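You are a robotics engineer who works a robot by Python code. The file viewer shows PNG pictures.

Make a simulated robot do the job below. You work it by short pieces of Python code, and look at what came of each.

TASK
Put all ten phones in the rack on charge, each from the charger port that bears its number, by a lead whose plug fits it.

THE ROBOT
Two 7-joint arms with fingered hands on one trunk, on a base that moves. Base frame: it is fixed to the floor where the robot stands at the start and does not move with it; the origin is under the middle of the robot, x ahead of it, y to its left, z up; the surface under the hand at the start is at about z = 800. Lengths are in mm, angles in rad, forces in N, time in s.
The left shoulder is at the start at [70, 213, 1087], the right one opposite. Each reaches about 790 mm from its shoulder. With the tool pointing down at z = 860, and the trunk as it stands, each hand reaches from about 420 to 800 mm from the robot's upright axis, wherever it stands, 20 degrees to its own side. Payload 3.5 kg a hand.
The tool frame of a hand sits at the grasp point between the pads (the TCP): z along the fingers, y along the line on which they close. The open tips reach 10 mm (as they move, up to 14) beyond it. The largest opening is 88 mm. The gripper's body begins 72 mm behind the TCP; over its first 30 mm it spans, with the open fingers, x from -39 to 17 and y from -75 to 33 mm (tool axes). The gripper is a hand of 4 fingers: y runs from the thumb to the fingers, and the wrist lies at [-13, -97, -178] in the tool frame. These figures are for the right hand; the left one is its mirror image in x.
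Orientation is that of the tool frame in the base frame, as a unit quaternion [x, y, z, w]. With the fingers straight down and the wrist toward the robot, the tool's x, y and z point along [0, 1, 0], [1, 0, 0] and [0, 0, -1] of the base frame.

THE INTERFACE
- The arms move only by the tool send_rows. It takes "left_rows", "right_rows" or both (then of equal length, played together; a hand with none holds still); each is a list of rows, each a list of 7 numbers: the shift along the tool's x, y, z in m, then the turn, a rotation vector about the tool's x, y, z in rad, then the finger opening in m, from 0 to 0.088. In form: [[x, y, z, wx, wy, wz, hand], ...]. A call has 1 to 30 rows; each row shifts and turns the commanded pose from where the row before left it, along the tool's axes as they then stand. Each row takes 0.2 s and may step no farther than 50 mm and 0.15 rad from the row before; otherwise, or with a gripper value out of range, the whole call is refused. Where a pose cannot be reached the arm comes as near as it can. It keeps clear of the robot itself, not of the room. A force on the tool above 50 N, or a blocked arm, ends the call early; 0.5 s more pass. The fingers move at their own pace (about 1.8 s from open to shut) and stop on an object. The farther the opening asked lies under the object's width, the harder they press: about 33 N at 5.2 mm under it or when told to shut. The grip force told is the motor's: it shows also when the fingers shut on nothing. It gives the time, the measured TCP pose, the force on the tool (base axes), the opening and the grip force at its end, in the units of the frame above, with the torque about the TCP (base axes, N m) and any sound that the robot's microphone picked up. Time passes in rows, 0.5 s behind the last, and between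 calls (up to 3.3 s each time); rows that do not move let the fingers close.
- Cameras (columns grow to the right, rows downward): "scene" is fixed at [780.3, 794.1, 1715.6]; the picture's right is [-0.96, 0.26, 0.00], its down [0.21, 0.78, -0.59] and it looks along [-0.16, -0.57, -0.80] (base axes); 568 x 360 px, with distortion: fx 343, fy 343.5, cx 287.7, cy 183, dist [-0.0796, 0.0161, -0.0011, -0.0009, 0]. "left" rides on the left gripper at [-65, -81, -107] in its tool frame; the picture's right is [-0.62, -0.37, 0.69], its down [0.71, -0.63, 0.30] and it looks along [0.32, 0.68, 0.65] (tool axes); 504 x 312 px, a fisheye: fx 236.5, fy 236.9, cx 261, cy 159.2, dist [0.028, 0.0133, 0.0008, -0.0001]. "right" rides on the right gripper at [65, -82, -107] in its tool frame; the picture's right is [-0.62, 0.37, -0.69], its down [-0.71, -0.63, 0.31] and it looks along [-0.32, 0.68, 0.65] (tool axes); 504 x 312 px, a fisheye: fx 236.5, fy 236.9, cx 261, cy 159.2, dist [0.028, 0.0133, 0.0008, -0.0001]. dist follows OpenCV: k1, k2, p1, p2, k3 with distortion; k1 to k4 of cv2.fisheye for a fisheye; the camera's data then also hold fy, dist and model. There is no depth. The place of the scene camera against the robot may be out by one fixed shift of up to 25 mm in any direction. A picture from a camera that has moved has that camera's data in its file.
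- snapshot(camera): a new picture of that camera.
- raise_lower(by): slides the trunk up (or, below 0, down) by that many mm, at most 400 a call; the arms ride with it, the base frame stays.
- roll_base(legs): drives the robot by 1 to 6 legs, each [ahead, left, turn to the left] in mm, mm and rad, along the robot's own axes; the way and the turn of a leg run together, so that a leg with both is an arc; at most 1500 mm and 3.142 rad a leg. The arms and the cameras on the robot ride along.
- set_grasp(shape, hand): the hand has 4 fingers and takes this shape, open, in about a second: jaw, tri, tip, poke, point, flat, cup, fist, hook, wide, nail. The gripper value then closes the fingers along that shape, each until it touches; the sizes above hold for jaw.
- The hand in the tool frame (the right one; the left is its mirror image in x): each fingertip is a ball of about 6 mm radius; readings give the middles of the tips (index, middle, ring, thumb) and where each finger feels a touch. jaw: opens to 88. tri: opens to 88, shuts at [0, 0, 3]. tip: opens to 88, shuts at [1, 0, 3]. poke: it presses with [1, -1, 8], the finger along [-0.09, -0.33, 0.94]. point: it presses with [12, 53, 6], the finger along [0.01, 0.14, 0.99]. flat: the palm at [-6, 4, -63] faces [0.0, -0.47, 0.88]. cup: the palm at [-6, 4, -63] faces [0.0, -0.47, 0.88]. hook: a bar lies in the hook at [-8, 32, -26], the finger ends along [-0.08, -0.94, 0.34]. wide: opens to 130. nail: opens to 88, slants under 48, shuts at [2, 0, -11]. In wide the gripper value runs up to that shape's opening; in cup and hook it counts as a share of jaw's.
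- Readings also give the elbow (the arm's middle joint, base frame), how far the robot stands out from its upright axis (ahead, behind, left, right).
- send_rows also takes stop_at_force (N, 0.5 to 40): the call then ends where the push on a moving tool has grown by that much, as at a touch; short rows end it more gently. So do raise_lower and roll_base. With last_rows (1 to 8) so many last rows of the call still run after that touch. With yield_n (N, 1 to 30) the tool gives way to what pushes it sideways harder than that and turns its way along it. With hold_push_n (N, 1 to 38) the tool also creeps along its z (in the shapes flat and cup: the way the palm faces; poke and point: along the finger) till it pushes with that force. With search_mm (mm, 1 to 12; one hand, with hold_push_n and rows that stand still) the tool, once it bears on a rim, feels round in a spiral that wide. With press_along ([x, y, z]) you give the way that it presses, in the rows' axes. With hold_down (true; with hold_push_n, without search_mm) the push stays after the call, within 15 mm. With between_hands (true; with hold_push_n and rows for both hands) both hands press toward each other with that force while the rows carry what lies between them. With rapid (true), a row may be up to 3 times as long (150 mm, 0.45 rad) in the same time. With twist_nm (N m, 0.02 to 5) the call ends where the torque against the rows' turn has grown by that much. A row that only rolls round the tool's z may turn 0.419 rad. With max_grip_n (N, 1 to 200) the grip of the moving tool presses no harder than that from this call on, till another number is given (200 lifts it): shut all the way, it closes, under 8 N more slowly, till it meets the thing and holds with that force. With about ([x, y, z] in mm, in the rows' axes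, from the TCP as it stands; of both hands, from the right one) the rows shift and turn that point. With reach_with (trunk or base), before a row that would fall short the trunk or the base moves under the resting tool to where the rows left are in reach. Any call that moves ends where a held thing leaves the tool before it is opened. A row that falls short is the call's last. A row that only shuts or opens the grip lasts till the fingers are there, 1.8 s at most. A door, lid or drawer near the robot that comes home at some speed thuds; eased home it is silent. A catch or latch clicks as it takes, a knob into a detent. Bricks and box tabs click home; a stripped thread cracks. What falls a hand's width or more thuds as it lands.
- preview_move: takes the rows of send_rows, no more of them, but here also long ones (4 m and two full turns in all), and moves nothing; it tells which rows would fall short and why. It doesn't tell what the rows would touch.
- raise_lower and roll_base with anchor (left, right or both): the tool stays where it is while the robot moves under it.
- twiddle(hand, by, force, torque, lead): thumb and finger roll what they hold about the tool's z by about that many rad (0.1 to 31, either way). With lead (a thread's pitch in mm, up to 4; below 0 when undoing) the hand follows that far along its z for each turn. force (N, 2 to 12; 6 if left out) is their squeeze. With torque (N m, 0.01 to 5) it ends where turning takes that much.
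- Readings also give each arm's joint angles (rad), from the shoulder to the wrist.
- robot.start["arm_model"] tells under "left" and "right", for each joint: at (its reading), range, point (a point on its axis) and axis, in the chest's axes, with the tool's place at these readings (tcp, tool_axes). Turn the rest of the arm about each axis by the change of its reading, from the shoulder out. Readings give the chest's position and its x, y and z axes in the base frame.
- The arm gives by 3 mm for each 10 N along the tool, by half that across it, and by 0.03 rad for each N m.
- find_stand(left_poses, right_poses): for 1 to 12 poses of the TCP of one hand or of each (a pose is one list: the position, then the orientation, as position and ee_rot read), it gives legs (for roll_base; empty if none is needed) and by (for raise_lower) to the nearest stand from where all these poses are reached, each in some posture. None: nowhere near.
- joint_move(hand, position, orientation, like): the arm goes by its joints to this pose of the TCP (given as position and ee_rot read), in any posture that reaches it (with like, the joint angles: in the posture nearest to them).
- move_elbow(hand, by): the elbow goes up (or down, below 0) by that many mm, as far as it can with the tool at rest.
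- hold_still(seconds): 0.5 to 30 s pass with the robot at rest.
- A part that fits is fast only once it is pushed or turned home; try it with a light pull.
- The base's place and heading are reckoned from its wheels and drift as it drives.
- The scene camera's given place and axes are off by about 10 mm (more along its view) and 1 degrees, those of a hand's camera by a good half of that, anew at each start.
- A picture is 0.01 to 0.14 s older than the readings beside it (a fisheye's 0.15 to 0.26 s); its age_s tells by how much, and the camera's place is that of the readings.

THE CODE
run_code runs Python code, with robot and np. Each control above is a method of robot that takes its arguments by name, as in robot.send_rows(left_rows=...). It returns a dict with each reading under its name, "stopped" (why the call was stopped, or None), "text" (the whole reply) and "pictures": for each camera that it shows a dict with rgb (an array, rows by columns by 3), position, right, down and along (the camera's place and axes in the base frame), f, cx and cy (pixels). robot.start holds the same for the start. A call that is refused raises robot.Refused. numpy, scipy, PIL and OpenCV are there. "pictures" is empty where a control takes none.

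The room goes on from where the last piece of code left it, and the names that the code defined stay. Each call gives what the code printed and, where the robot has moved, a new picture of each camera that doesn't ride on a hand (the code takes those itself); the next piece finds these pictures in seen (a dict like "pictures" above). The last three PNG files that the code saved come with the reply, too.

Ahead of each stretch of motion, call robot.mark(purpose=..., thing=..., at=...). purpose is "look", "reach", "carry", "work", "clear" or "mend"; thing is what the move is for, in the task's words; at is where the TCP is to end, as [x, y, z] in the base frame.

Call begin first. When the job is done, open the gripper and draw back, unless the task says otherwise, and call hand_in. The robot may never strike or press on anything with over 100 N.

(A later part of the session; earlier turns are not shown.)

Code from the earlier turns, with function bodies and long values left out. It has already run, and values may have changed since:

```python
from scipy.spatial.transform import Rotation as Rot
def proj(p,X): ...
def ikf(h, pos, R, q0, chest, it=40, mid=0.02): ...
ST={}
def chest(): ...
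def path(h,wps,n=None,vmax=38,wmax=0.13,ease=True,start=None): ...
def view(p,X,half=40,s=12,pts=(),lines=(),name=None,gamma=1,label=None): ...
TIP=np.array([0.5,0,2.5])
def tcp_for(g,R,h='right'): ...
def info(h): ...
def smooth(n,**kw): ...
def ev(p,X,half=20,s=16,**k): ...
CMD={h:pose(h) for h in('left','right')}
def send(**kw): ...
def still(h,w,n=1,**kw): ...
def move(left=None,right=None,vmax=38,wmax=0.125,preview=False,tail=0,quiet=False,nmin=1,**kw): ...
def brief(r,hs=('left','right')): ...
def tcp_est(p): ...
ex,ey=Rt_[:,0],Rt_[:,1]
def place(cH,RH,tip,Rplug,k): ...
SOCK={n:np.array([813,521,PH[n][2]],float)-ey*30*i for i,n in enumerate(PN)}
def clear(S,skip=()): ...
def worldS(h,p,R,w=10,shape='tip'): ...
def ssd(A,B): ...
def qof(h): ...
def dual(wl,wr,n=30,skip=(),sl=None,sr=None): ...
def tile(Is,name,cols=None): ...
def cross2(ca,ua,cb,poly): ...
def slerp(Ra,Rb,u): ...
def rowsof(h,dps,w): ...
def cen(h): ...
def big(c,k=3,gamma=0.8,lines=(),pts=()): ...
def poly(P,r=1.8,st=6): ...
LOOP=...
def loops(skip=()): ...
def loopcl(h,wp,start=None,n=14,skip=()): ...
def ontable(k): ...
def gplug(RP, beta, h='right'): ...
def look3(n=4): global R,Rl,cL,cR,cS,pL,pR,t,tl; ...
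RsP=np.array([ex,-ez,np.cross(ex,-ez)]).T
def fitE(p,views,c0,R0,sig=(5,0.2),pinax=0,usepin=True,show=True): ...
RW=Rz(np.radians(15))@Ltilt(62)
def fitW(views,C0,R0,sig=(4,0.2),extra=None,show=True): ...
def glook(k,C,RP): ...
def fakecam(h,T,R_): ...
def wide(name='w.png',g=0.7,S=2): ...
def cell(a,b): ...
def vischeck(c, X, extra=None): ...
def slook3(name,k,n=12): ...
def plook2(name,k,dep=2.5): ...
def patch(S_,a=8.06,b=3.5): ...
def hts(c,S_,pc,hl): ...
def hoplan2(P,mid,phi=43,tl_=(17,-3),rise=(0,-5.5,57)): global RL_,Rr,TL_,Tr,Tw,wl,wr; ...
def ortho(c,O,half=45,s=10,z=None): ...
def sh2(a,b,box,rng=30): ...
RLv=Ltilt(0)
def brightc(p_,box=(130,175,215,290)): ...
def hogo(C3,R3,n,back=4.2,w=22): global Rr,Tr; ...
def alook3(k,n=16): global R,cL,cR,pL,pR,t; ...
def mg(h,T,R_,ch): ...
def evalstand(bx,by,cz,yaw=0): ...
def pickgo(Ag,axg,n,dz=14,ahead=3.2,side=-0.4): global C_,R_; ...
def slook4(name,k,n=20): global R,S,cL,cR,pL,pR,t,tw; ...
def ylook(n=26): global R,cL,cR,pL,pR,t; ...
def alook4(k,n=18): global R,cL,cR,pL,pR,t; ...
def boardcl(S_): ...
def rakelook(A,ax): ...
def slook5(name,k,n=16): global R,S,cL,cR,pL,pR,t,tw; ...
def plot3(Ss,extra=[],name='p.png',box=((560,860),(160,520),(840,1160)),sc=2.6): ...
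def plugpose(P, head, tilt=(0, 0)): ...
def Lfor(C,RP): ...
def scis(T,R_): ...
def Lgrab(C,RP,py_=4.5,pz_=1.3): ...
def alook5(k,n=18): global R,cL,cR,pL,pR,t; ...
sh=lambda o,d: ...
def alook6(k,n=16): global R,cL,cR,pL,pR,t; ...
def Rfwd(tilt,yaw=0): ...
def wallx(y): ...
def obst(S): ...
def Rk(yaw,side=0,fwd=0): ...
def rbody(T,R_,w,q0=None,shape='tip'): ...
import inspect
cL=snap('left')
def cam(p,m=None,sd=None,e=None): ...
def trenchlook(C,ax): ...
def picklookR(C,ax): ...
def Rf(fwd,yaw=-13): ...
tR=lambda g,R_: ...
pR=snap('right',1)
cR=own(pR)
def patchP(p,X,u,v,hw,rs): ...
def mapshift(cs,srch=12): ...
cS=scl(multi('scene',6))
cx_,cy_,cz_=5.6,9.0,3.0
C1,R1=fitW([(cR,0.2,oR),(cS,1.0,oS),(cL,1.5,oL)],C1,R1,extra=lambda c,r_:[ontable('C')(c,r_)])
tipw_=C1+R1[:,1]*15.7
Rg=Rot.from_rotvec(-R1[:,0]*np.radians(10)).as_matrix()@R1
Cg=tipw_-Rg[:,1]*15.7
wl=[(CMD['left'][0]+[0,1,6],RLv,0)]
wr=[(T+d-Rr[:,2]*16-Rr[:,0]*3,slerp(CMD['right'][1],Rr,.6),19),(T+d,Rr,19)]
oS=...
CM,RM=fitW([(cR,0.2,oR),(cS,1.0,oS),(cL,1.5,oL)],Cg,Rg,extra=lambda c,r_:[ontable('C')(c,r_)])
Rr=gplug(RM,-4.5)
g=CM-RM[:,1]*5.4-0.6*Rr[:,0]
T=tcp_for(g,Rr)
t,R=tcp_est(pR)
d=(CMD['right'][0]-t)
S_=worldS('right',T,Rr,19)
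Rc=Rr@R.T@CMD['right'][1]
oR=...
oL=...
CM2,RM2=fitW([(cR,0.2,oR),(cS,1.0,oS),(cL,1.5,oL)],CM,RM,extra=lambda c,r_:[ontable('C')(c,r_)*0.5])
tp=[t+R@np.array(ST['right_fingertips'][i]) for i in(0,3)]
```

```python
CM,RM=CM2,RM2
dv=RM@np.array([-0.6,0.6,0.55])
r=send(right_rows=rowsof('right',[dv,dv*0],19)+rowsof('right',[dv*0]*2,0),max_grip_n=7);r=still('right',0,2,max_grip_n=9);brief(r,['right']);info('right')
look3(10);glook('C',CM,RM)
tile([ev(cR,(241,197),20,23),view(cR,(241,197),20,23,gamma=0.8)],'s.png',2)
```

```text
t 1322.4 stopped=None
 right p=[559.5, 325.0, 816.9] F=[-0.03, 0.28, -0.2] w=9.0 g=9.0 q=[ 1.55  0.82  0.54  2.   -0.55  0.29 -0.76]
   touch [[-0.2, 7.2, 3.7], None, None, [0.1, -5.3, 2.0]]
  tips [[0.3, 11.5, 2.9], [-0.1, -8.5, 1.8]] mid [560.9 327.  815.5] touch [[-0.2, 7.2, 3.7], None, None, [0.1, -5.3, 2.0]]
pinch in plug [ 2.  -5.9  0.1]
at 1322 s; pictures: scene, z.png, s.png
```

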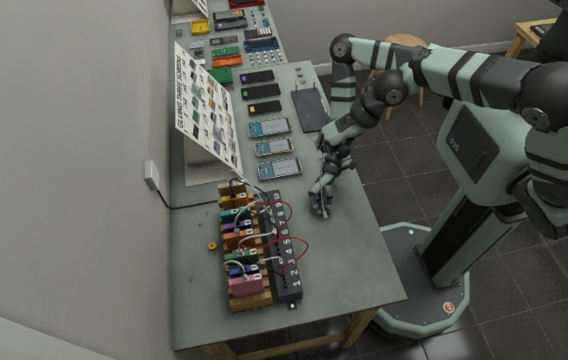

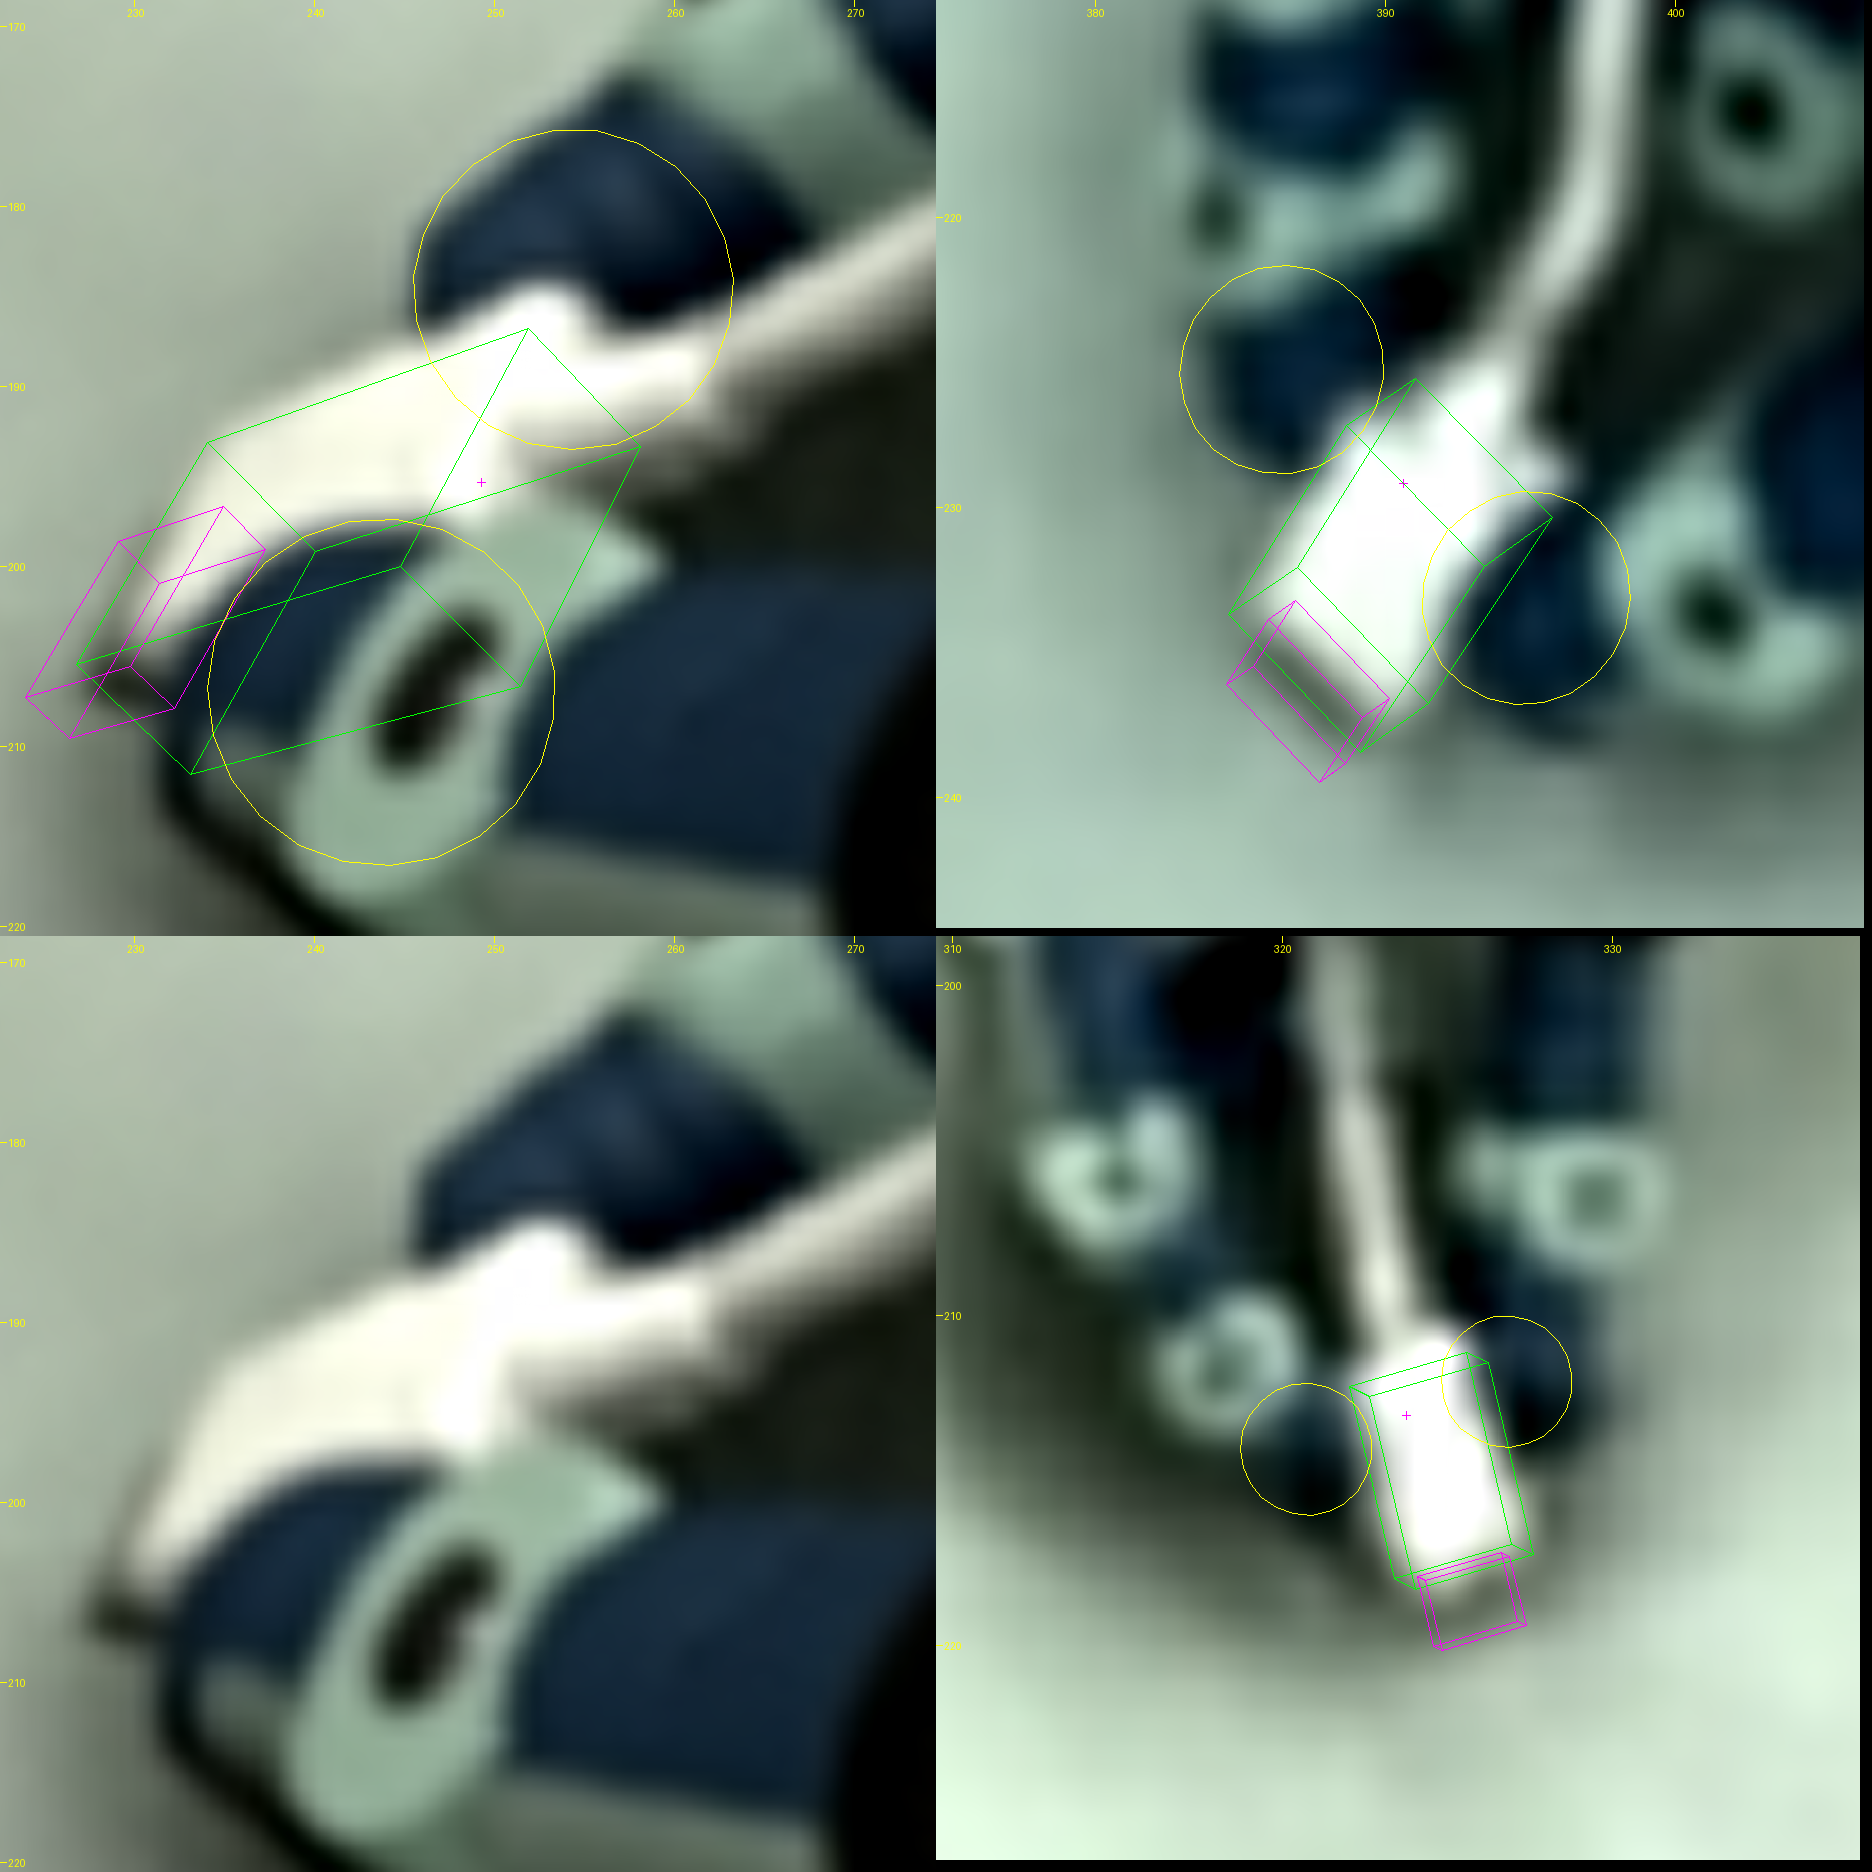

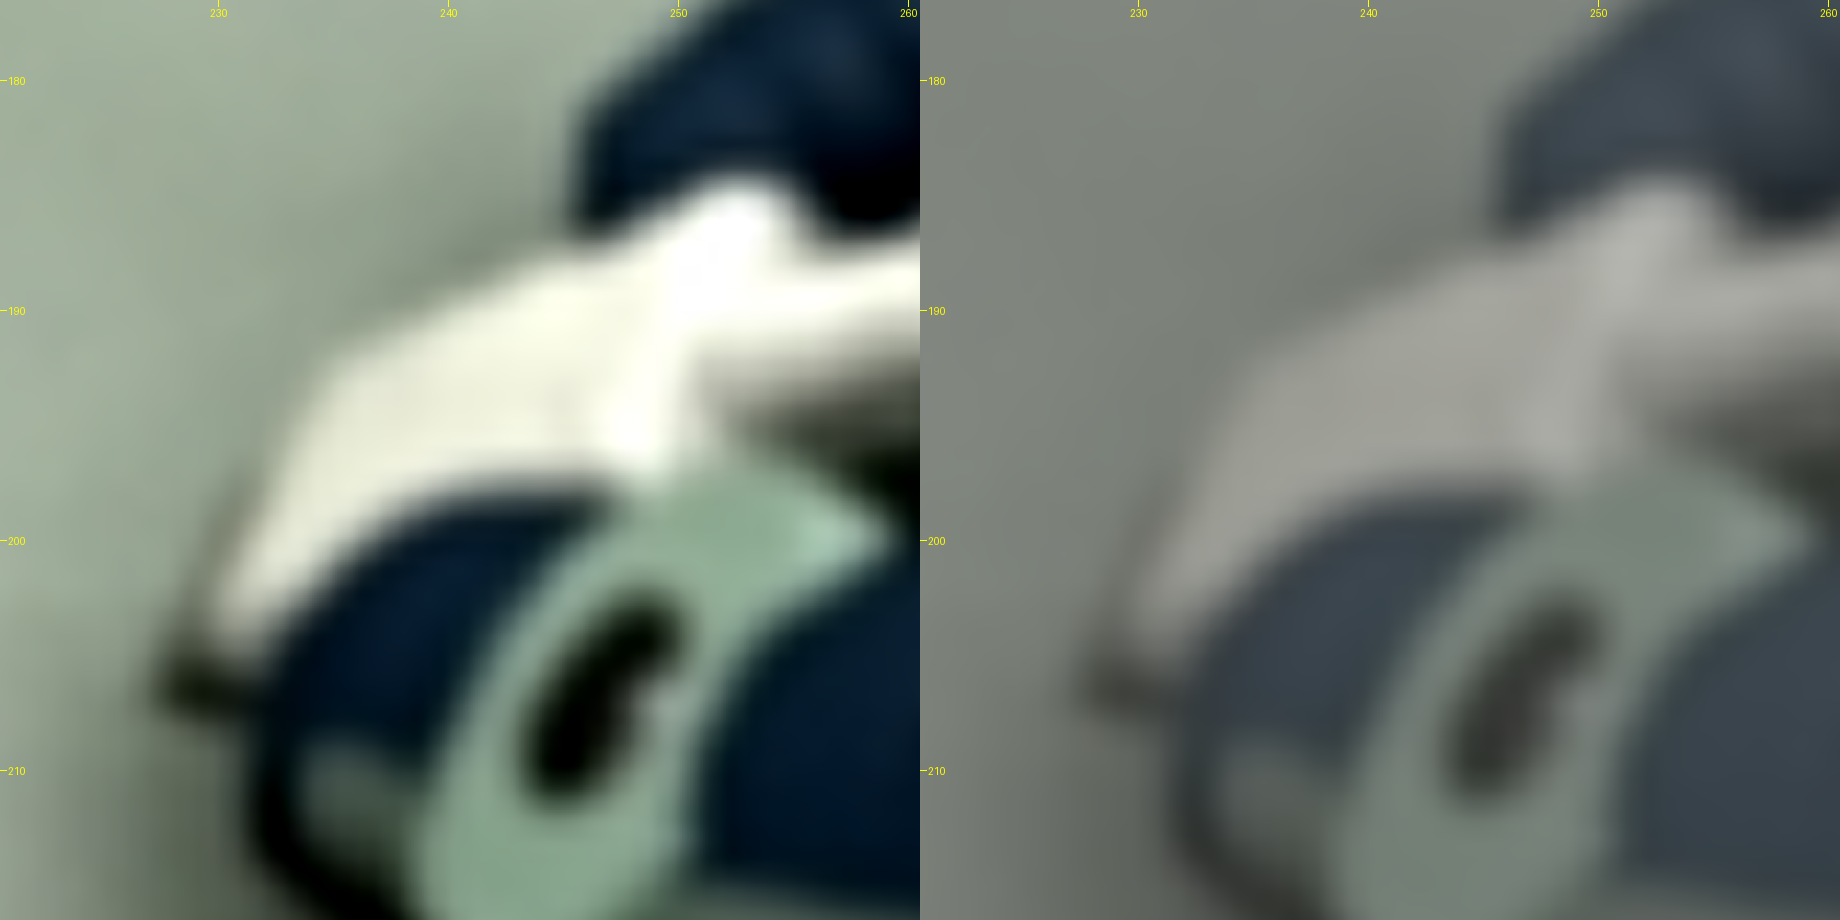

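```python
oR3=[((cx_,-cy_,cz_),(252.8,183.9)),((cx_,cy_,cz_),(234.9,192.4)),((-cx_,cy_,cz_),(229.2,204.6)),((-cx_,-cy_,cz_),(246.7,197)),((-4,15.7,1.1),(227.3,207)),((cx_,cy_,cz_),(cx_,-cy_,cz_),(243,188))]
oL3=[((cx_,cy_,cz_),(385.7,233)),((-cx_,cy_,cz_),(389.7,237.5)),((-cx_,-cy_,-cz_),(396,228.7))]
t,R=tcp_est(pR)
cM,RMh=fitE(pR,[(cR,0.2,oR3),(cL,1.2,oL3)],R.T@(CM+1.5*ex-t),R.T@RM,sig=(3,0.08))
print(cM,RMh.round(2))
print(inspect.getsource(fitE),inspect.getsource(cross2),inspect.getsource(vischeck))
print({k:np.round(v).astype(int).tolist() for k,v in LOOP.items() if k in(4,5,8,9)},SOCK['teal'],SOCK['purple'],SOCK['brown'])
big(cR,3).save('a.png');big(cL,3).save('b.png');view(cS,(255,210),45,14,gamma=0.7).save('c.png')
```

```text
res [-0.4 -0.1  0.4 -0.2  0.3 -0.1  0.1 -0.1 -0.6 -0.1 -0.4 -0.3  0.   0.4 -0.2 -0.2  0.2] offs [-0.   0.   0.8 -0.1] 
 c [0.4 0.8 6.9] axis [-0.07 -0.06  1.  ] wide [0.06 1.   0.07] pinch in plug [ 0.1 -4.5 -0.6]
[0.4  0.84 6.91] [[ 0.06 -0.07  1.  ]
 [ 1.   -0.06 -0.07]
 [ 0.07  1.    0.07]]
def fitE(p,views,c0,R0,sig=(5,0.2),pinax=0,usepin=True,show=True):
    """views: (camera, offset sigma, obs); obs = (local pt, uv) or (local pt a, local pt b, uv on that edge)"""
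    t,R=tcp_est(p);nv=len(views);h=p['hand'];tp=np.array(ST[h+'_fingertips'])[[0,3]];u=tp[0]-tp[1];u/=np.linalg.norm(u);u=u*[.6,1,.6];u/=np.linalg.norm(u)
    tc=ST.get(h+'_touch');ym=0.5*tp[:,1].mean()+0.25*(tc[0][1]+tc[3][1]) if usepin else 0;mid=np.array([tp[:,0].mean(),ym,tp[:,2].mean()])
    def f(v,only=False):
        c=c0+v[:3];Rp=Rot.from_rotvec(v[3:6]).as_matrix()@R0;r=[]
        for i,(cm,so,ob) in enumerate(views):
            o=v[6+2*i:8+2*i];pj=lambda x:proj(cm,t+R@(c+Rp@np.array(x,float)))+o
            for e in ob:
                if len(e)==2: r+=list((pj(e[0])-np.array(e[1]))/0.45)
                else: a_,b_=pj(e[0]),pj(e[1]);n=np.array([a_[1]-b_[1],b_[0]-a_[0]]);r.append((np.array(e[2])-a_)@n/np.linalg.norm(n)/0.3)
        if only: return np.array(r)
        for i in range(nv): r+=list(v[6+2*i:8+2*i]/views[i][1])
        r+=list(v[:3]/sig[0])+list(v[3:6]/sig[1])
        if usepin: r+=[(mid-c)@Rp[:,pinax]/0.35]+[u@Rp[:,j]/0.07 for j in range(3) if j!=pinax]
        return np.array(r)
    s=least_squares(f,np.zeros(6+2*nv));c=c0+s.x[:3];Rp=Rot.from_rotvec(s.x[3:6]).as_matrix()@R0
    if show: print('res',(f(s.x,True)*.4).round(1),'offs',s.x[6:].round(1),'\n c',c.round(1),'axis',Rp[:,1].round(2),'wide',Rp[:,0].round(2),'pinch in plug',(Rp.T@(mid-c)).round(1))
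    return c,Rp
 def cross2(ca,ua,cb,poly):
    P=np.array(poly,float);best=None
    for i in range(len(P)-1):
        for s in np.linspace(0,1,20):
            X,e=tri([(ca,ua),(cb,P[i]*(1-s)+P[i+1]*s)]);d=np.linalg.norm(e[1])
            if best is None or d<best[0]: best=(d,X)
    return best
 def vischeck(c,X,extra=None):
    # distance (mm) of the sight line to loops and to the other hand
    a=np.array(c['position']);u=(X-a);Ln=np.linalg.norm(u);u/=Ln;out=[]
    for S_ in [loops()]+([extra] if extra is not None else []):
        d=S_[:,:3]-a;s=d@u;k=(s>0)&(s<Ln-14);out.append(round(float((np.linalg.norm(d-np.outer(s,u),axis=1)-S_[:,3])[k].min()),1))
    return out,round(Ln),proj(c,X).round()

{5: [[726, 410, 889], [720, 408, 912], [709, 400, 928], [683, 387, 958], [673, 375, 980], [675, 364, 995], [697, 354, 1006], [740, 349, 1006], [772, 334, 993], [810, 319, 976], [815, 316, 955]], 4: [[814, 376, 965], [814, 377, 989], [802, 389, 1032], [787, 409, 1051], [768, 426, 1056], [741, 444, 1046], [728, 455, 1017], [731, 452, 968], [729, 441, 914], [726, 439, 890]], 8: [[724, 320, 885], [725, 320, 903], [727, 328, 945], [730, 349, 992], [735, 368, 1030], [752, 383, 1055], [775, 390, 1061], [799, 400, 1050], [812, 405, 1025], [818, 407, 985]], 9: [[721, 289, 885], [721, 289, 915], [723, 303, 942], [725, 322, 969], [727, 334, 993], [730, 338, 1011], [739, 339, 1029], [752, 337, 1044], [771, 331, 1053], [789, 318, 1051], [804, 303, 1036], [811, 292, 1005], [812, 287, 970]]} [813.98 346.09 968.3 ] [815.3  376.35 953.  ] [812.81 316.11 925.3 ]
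at 1322 s; pictures: a.png, b.png, c.png
```

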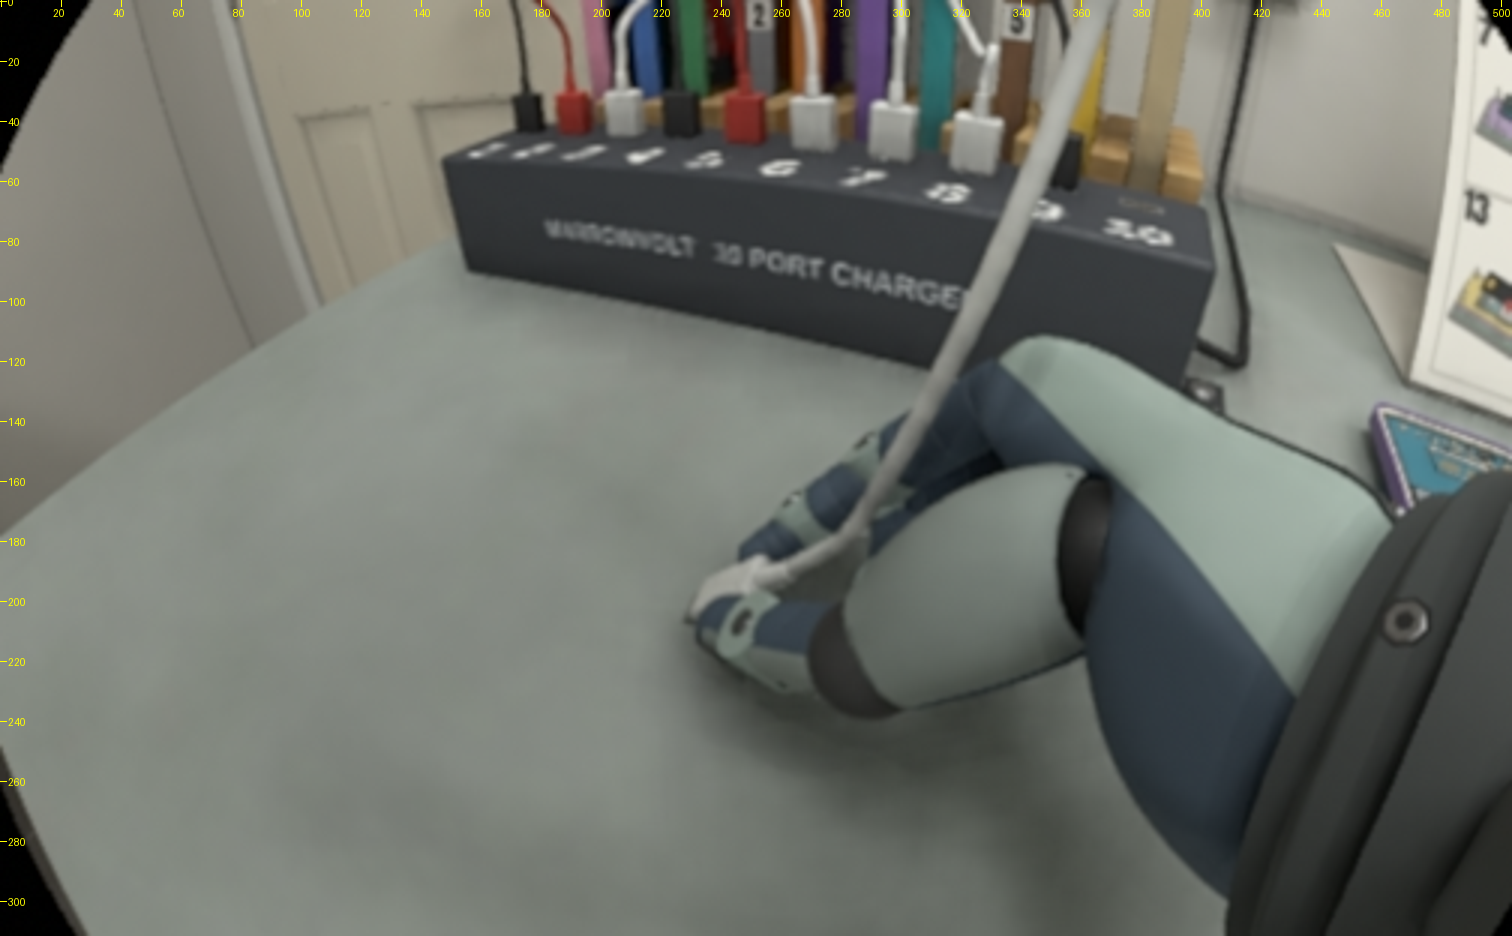

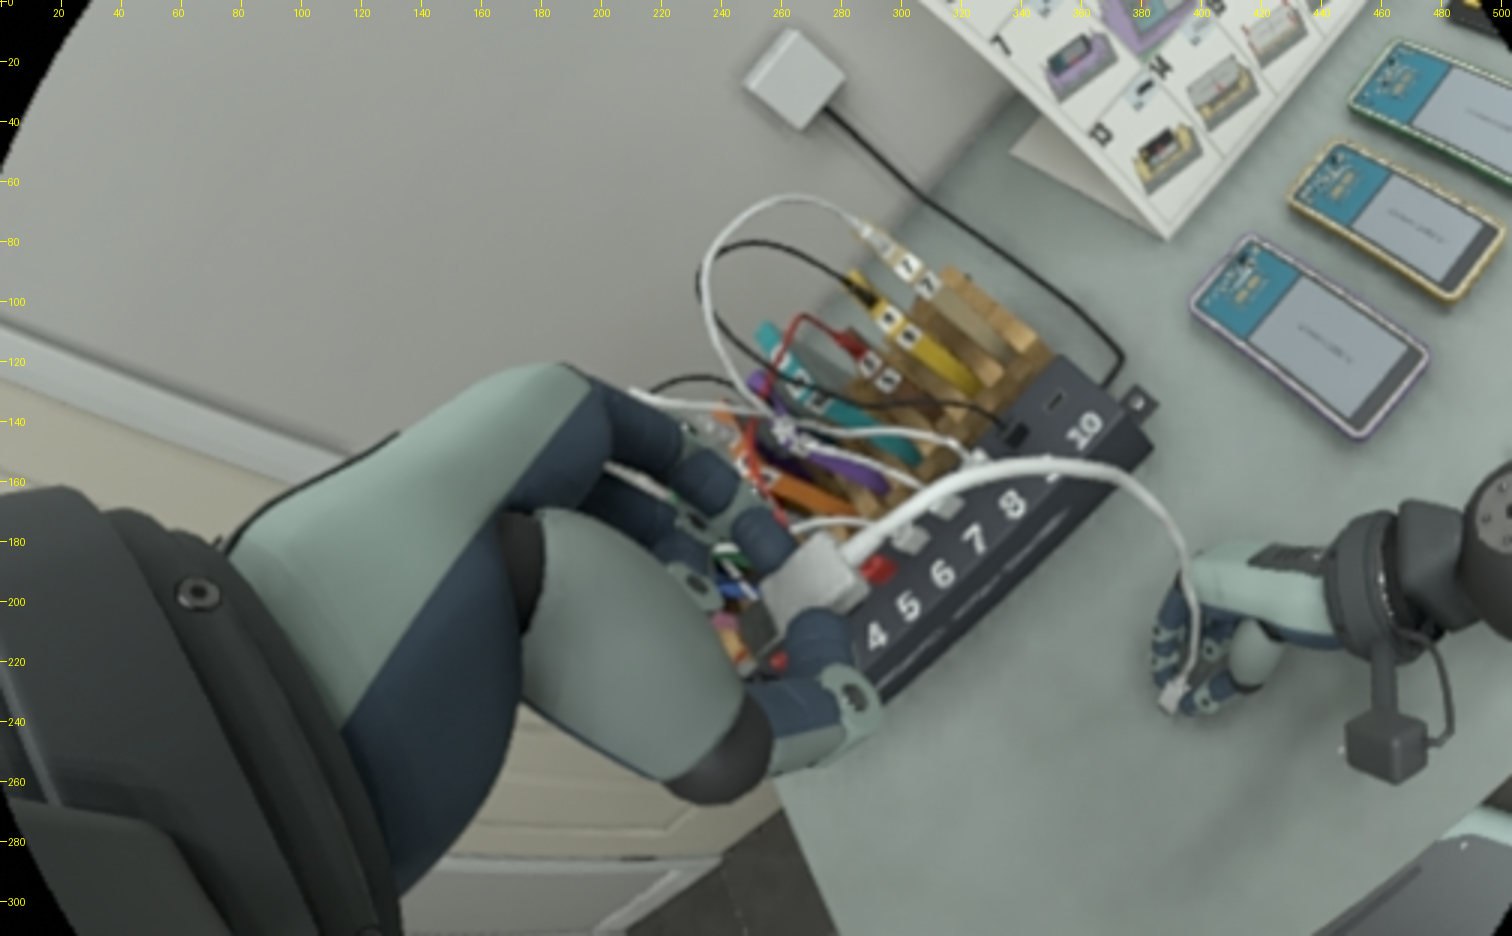

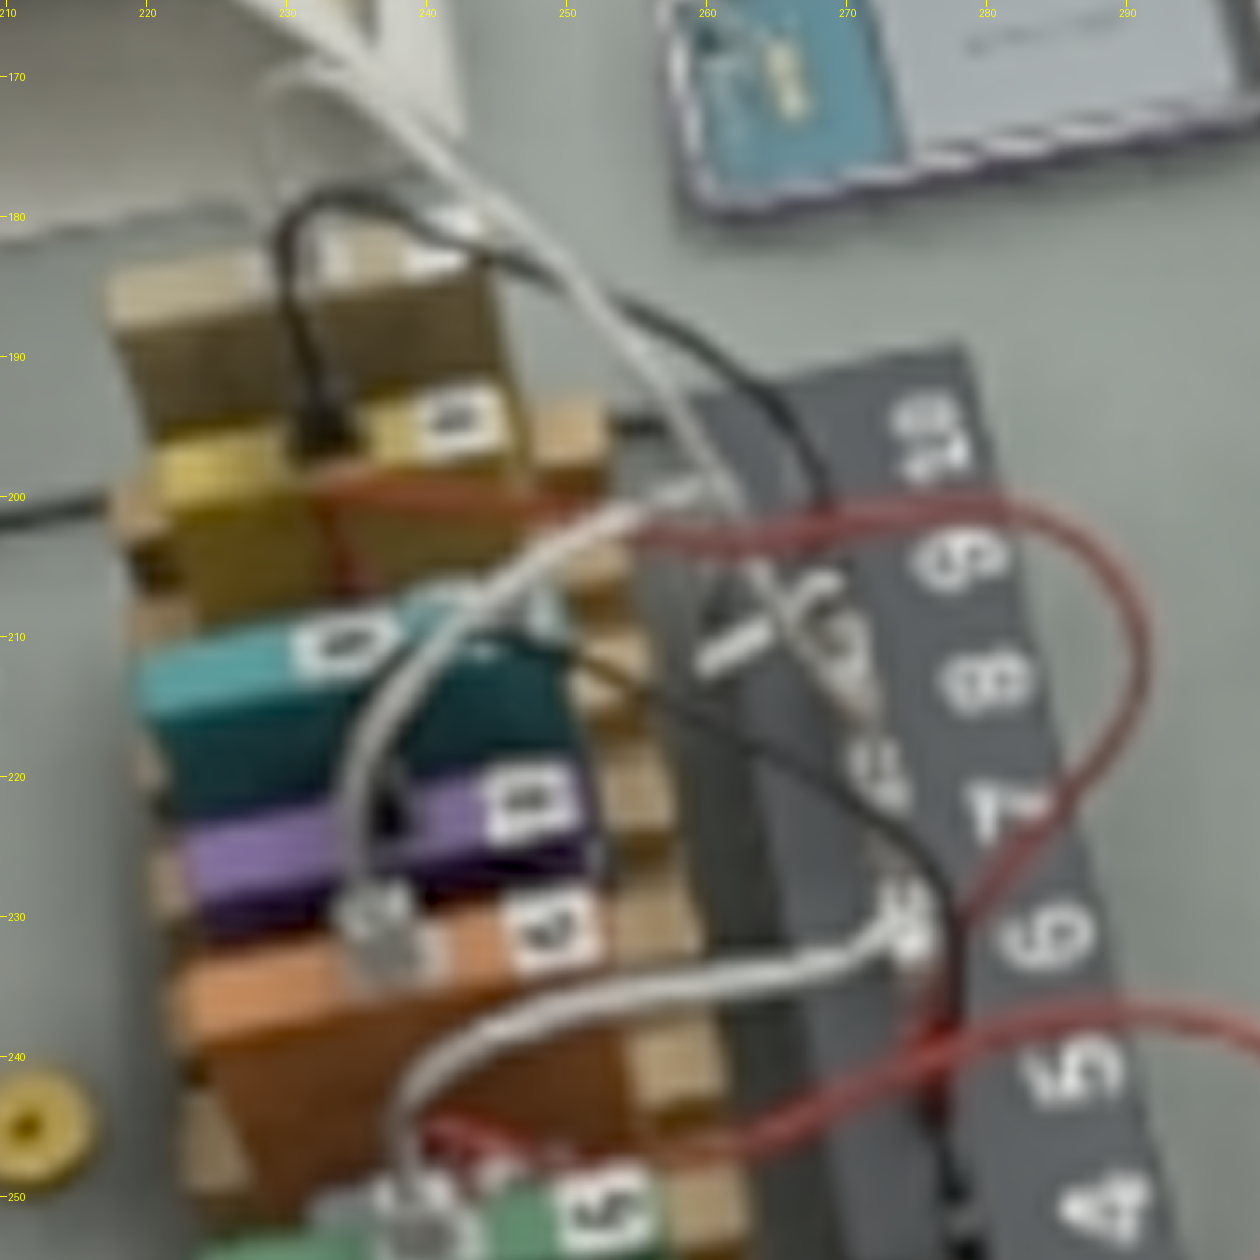

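```python
s7=[(229.5,181),(228.8,172),(231,169.3),(235,170.5),(240,174.5),(245,179),(250,184),(255,189),(259,195),(262,201),(265,207),(269,213),(272,218),(272.5,221)]
s9=[(268.5,203),(267.5,197),(264,192.5),(259,188.5),(254,186),(248,183.5),(242,181.5),(236,179),(232,179.5),(230,183),(231,189),(232.5,194)]
l7=[];l9=[]
for u in [(285,73.5),(275,67.3),(262,65.5),(248,70),(238.5,80),(235,95),(238,110),(246,125),(256,138),(270,148),(290,155),(305,162)]:
    d,X_=cross2(cL,u,cS,s7);print(7,u,round(d,1),X_.round());l7.append(X_)
for u in [(283,93),(275,88),(262,82),(250,80.3),(238,85),(233,95),(237,105),(245,115),(255,124),(275,133),(295,135),(315,135),(333,138)]:
    d,X_=cross2(cL,u,cS,s9);print(9,u,round(d,1),X_.round());l9.append(X_)
```

```text
7 (285, 73.5) 0.0 [ 790.  255. 1003.]
7 (275, 67.3) 0.0 [ 810.  256. 1012.]
7 (262, 65.5) 0.4 [ 803.  268. 1036.]
7 (248, 70) 0.0 [ 808.  286. 1049.]
7 (238.5, 80) 0.0 [ 810.  307. 1050.]
7 (235, 95) 0.0 [ 774.  324. 1059.]
7 (238, 110) 0.0 [ 762.  338. 1047.]
7 (246, 125) 0.0 [ 751.  349. 1028.]
7 (256, 138) 0.1 [ 744.  358. 1003.]
7 (270, 148) 0.1 [739. 359. 974.]
7 (290, 155) 0.0 [731. 352. 935.]
7 (305, 162) 0.0 [725. 348. 901.]
9 (283, 93) 0.0 [779. 281. 990.]
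9 (275, 88) 0.0 [ 787.  283. 1002.]
9 (262, 82) 0.0 [ 801.  288. 1019.]
9 (250, 80.3) 0.6 [ 805.  298. 1035.]
9 (238, 85) 0.0 [ 799.  313. 1052.]
9 (233, 95) 0.0 [ 783.  327. 1057.]
9 (237, 105) 0.0 [ 768.  334. 1050.]
9 (245, 115) 0.0 [ 753.  337. 1038.]
9 (255, 124) 0.0 [ 742.  339. 1023.]
9 (275, 133) 0.0 [732. 333. 992.]
9 (295, 135) 0.0 [727. 319. 961.]
9 (315, 135) 0.0 [724. 300. 929.]
9 (333, 138) 0.0 [720. 286. 892.]
at 1322 s; pictures: none, as the robot has not moved
```

```python
LOOP[7]=[(724,349,885),(725,348,901),(731,352,935),(739,359,974),(744,358,1003),(751,349,1028),(762,338,1047),(774,324,1059),(788,303,1060),(800,283,1050),(807,266,1032),(810,257,1010),(811,256,985)]
LOOP[9]=[(720,288,885),(724,300,929),(727,319,961),(732,333,992),(742,339,1023),(753,337,1038),(768,334,1050),(783,327,1055),(799,313,1050),(805,298,1035),(810,290,1005),(812,287,970)]
S=SOCK['teal'];TS,RS=place(cM,RMh,S+[0,0,6],RsP,'C')
print(TS,RS.round(2))
for dz in(0,-12):
    SR=worldS('right',TS+[0,0,dz],RS,9);print(dz,{k:round(ssd(SR,poly(v))) for k,v in LOOP.items()},clear(SR,('table',)))
SR=worldS('right',TS,RS,9)
print('R cam',vischeck(fakecam('right',TS,RS),S+[0,0,3]),fakecam('right',TS,RS)['position']-S)
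for d_ in [(-122,150,102),(-118,155,120),(-130,140,110),(-140,130,90),(-150,120,80),(-160,130,75),(-170,130,70),(-175,110,50),(-190,100,30),(-190,60,20),(-190,20,20),(-100,170,130),(-80,180,140),(-140,150,110),(-150,140,120),(-160,110,110)]:
    W=S+np.array(d_,float);SL=worldS('left',W,RW,12,'nail');q_,e_,m_=ikf('left',W,RW,qof('left'),chest());c=fakecam('left',W,RW)
    print(d_,vischeck(c,S+[0,0,3],SR),(c['position']-S).round(),'loops',round(ssd(SL,loops())),'R',round(ssd(SL,SR)),'ik',round(e_,1),round(m_,2),round(np.linalg.norm(W-S)))
W=S+np.array([-122,150,102.])
plot3([(SR,(255,0,0)),(worldS('left',W,RW,12,'nail'),(0,0,255))],box=((600,880),(200,560),(860,1180)))
print(RW.round(2))
```

```text
[812.62 345.33 997.  ] [[ 0.1   0.99  0.07]
 [ 0.99 -0.11  0.06]
 [ 0.07  0.06 -1.  ]]
0 {5: 17, 2: 93, 3: 129, 1: 129, 6: 49, 4: 25, 8: 27, 9: 2, 7: 4} (np.float64(19.1), 'teal')
-12 {5: 13, 2: 88, 3: 128, 1: 123, 6: 42, 4: 25, 8: 26, 9: -2, 7: -3} (np.float64(7.1), 'teal')
R cam ([-0.1], 171, array([227., 205.])) [-87.92  63.33 134.76]
(-122, 150, 102) ([21.4, 8.8], 364, array([334., 186.])) [-220.  200.  213.] loops 37 R 68 ik 0.0 0.49 219
(-118, 155, 120) ([21.0, 8.3], 375, array([333., 196.])) [-216.  205.  231.] loops 44 R 66 ik 0.0 0.51 229
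(-130, 140, 110) ([22.2, 8.1], 368, array([325., 186.])) [-228.  190.  221.] loops 40 R 58 ik 0.0 0.46 220
(-140, 130, 90) ([23.0, 8.6], 358, array([322., 171.])) [-238.  180.  201.] loops 41 R 64 ik 0.0 0.42 211
(-150, 120, 80) ([23.4, 8.8], 354, array([316., 161.])) [-248.  170.  191.] loops 39 R 67 ik 0.0 0.39 208
(-160, 130, 75) ([23.7, 9.4], 364, array([321., 155.])) [-258.  180.  186.] loops 36 R 82 ik 0.0 0.35 219
(-170, 130, 70) ([24.0, 9.7], 368, array([320., 149.])) [-268.  180.  181.] loops 35 R 89 ik 0.0 0.31 225
(-175, 110, 50) ([23.3, 10.1], 354, array([312., 134.])) [-273.  160.  161.] loops 27 R 92 ik 0.0 0.31 213
(-190, 100, 30) ([20.1, 10.9], 353, array([307., 117.])) [-288.  150.  141.] loops 26 R 108 ik 0.0 0.28 217
(-190, 60, 20) ([12.2, 10.5], 334, array([284., 107.])) [-288.  110.  131.] loops 30 R 102 ik 0.0 0.32 200
(-190, 20, 20) ([3.2, 9.9], 323, array([256., 102.])) [-288.   70.  131.] loops 25 R 95 ik 0.0 0.37 192
(-100, 170, 130) ([14.7, 8.6], 380, array([342., 209.])) [-198.  220.  241.] loops 52 R 75 ik 0.0 0.59 236
(-80, 180, 140) ([8.9, 8.8], 382, array([349., 223.])) [-178.  230.  251.] loops 58 R 82 ik 0.0 0.69 242
(-140, 150, 110) ([22.1, 8.6], 380, array([328., 181.])) [-238.  200.  221.] loops 53 R 71 ik 0.0 0.42 233
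(-150, 140, 120) ([21.6, 7.9], 387, array([318., 181.])) [-248.  190.  231.] loops 61 R 64 ik 0.0 0.38 238
(-160, 110, 110) ([16.1, 7.3], 374, array([302., 171.])) [-258.  160.  221.] loops 60 R 53 ik 0.0 0.34 223
[[-0.1   0.98  0.2 ]
 [ 0.46  0.22 -0.86]
 [-0.88 -0.   -0.47]]
at 1322 s; pictures: p.png
```

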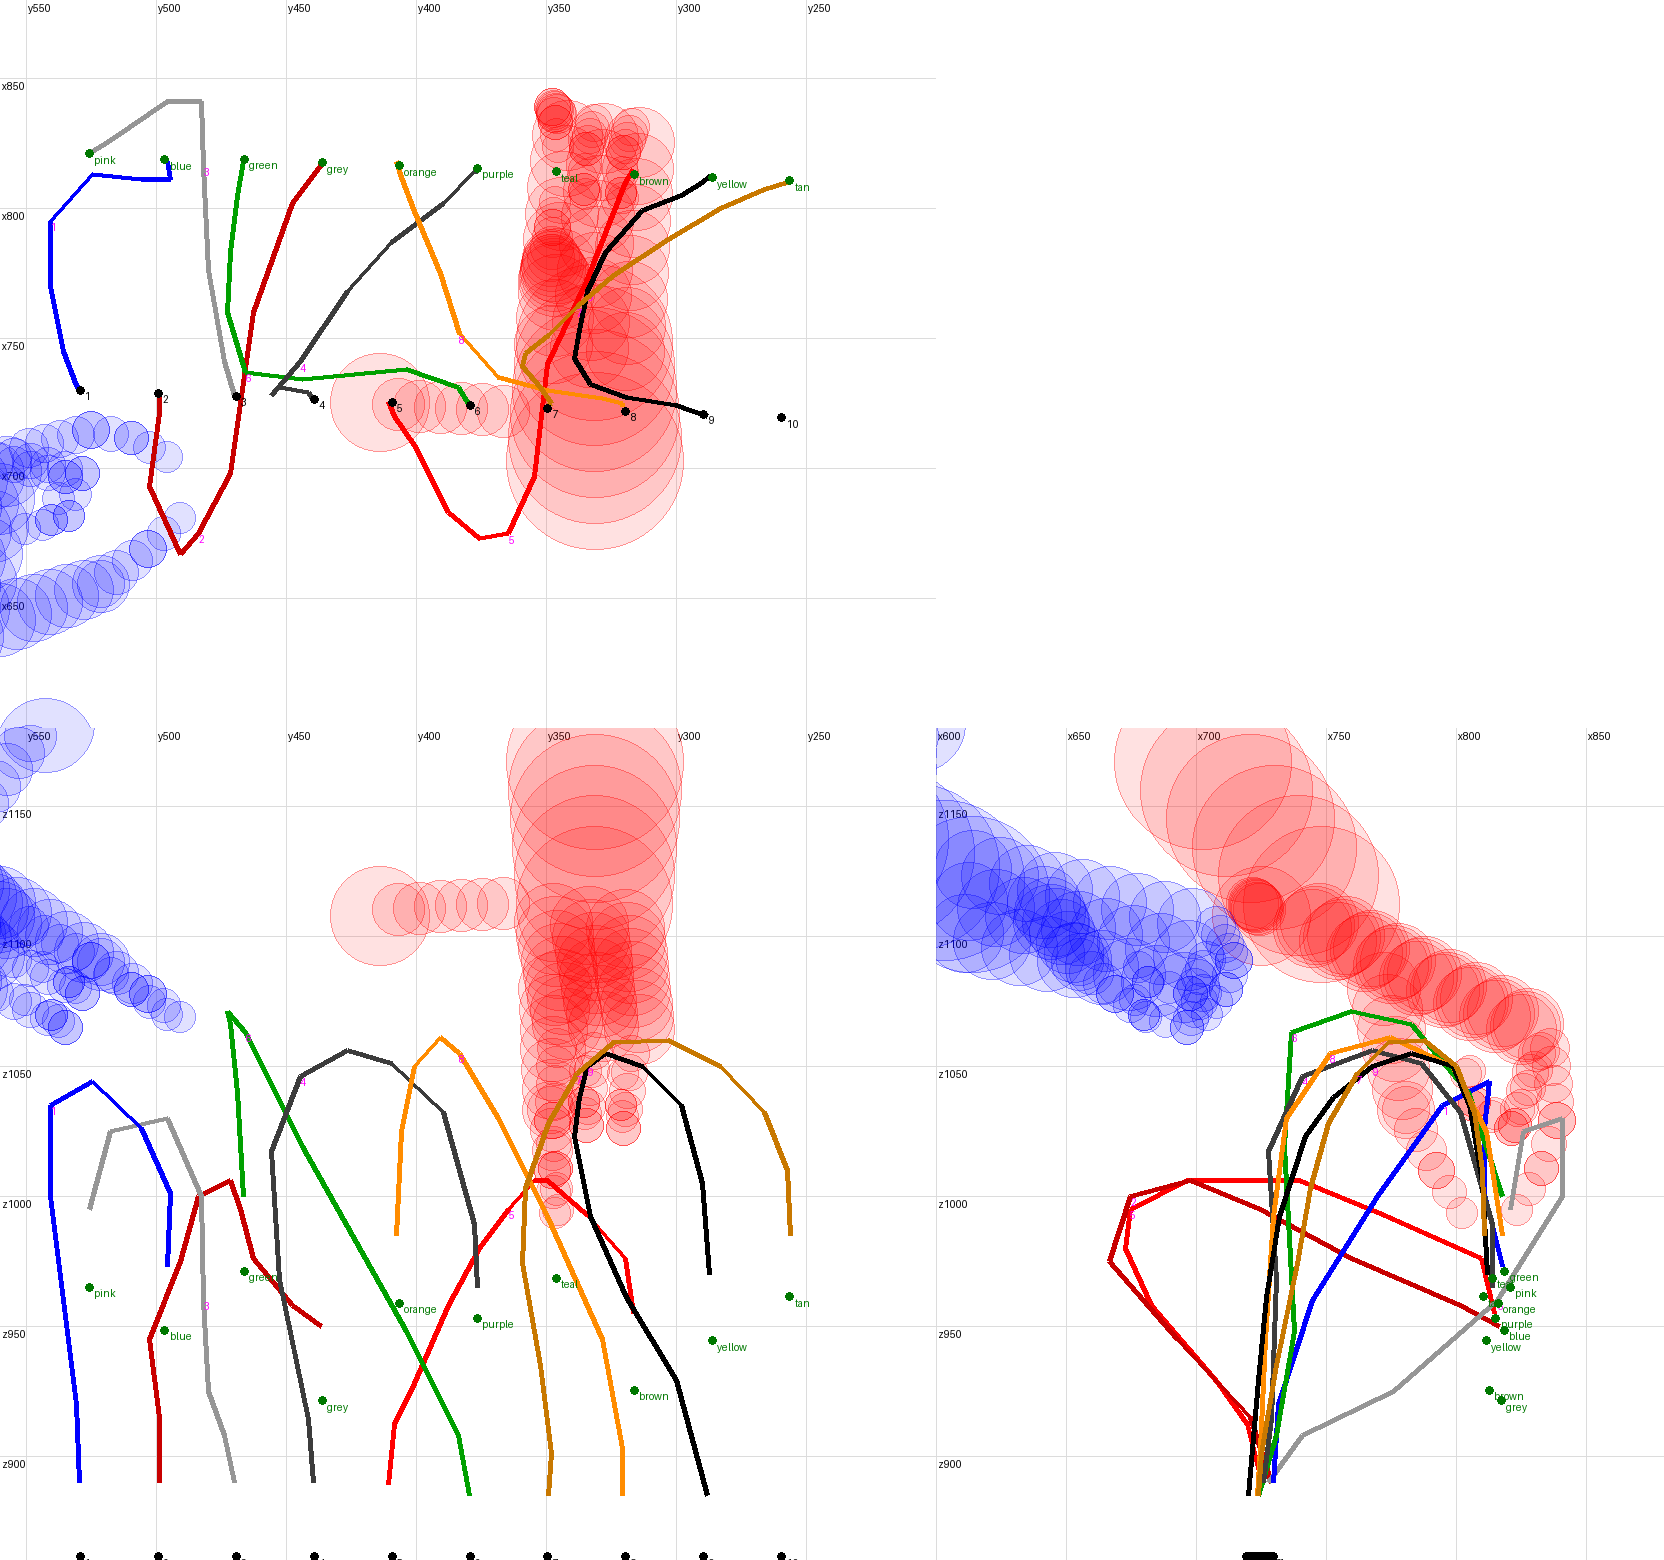

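```python
WL_=S+np.array([-128,148,104.]);p0,R0=CMD['right'];pl0,Rl0=CMD['left']
TSh=TS+[0,1.5,8]
wl=[(np.array([566,410,1112.]),slerp(Rl0,RW,.3),0),(np.array([590,480,1125.]),slerp(Rl0,RW,.7),0),(np.array([650,510,1120.]),RW,0),(WL_,RW,0)]
wr=[(p0+[2,-3,40],R0,0),(np.array([580,285,975.]),slerp(R0,RS,.35),0),(np.array([665,300,1100.]),slerp(R0,RS,.8),0),(np.array([770,345,1118.]),RS,0),(np.array([812,353,1085.]),RS,0),(TS+[0,6,35],RS,0),(TSh,RS,0)]
T=dual(wl,wr,skip=('table','teal'));lc=loopcl('right',wr,n=24);ll=loopcl('left',wl);print('loops R',lc,'L',ll);print(TS,WL_)
f_,_=path('right',wr,start=CMD['right'])
print([round(ssd(poly([f_(u)[0]+f_(u)[1]@cM,f_(u)[0]+f_(u)[1]@(cM+RMh[:,1]*16)]),loops())) for u in np.linspace(0,1,24)])
tx=move(left=wl,right=wr,preview=True,nmin=26)
```

```text
mutual 70 at 30; dist [292. 242. 208. 191. 180. 183. 197. 202. 215. 216. 206.]
  left clear 128.7 ('green', 1.0) ikerr 0.0 margin 0.19 [2.11 0.92 0.89 2.04 0.12 0.3  0.02]
  right clear 26.4 ('Ppurple', 1.0) ikerr 0.0 margin 0.20 [ 2.11 -0.07  0.55  1.11  0.58 -0.22 -0.06]
loops R [126, 122, 122, 121, 113, 106, 104, 102, 93, 87, 85, 86, 92, 97, 81, 65, 53, 50, 47, 38, 33, 24, 14, 4] L [147, 144, 146, 150, 154, 148, 143, 140, 135, 124, 110, 97, 70, 45]
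[812.62 345.33 997.  ] [ 685.98  494.09 1072.3 ]
[176, 167, 159, 151, 138, 129, 123, 114, 98, 86, 80, 79, 82, 88, 75, 60, 45, 37, 35, 31, 37, 33, 26, 24]
26 every row is in reach
left fingertips at the last pose, as now bent (base frame): [[694.0, 506.0, 1079.0], [673.0, 542.0, 1088.0], [669.0, 552.0, 1078.0], [671.0, 502.0, 1078.0]]
right fingertips at the last pose, as now bent (base frame): [[823.0, 347.0, 1004.0], [805.0, 337.0, 1054.0], [800.0, 324.0, 1058.0], [803.0, 349.0, 1004.0]]
at 1322 s; pictures: scene
```

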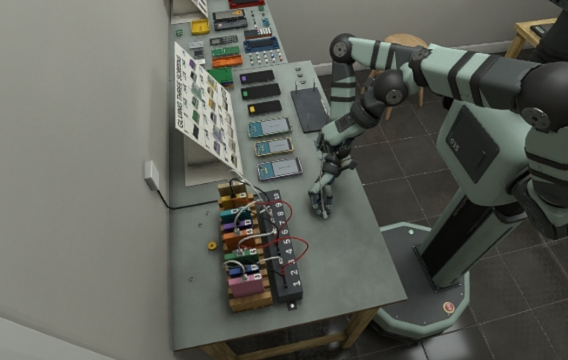

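```python
robot.mark(purpose='carry',thing='small plug of the last lead to phone 10',at=TS.round().tolist())
r=smooth(26,left=wl,right=wr,tail=4);info('right');print(r.get('heard'))
slook5('teal','C');wide()
for c in (cR,cL): print(np.stack([proj(c,S+e_)-proj(c,S) for e_ in np.eye(3)],1))
```

```text
t 1329.3 stopped=None
 left p=[684.8, 496.2, 1070.5] F=[0.05, 0.05, -0.02] w=11.4 g=6.6 q=[2.1  0.93 0.9  2.06 0.12 0.31 0.01]
   touch [[-2.0, 7.7, -8.9], None, None, [-1.7, -8.2, -10.2]]
 right p=[812.6, 346.4, 1006.2] F=[-0.04, 0.01, -0.05] w=10.3 g=9.1 q=[ 2.14 -0.05  0.55  1.15  0.58 -0.21 -0.05]
   touch [[1.1, 7.1, 3.5], None, None, [0.0, -4.8, 1.7]]
  err left [-1.2  2.1 -1.8] [-0.3 -0.2 -0.3]
  err right [-0.  -0.4  1.2] [ 0.  -0.2 -0.1]
  tips [[1.6, 9.4, 3.0], [-0.1, -8.5, 1.8]] mid [ 813.3  347.3 1003.9] touch [[1.1, 7.1, 3.5], None, None, [0.0, -4.8, 1.7]]
None
tip-sock [ 0.   1.9 15.3] rot [-0.  -0.1 -0.1] sock px [219.7 210.2] [330.8 185. ]
[[ 0.46 -1.    0.74]
 [-1.05 -0.73 -0.31]]
[[-0.23 -0.54  0.26]
 [-0.46 -0.02 -0.46]]
at 1329 s; pictures: scene, z.png, w.png
```

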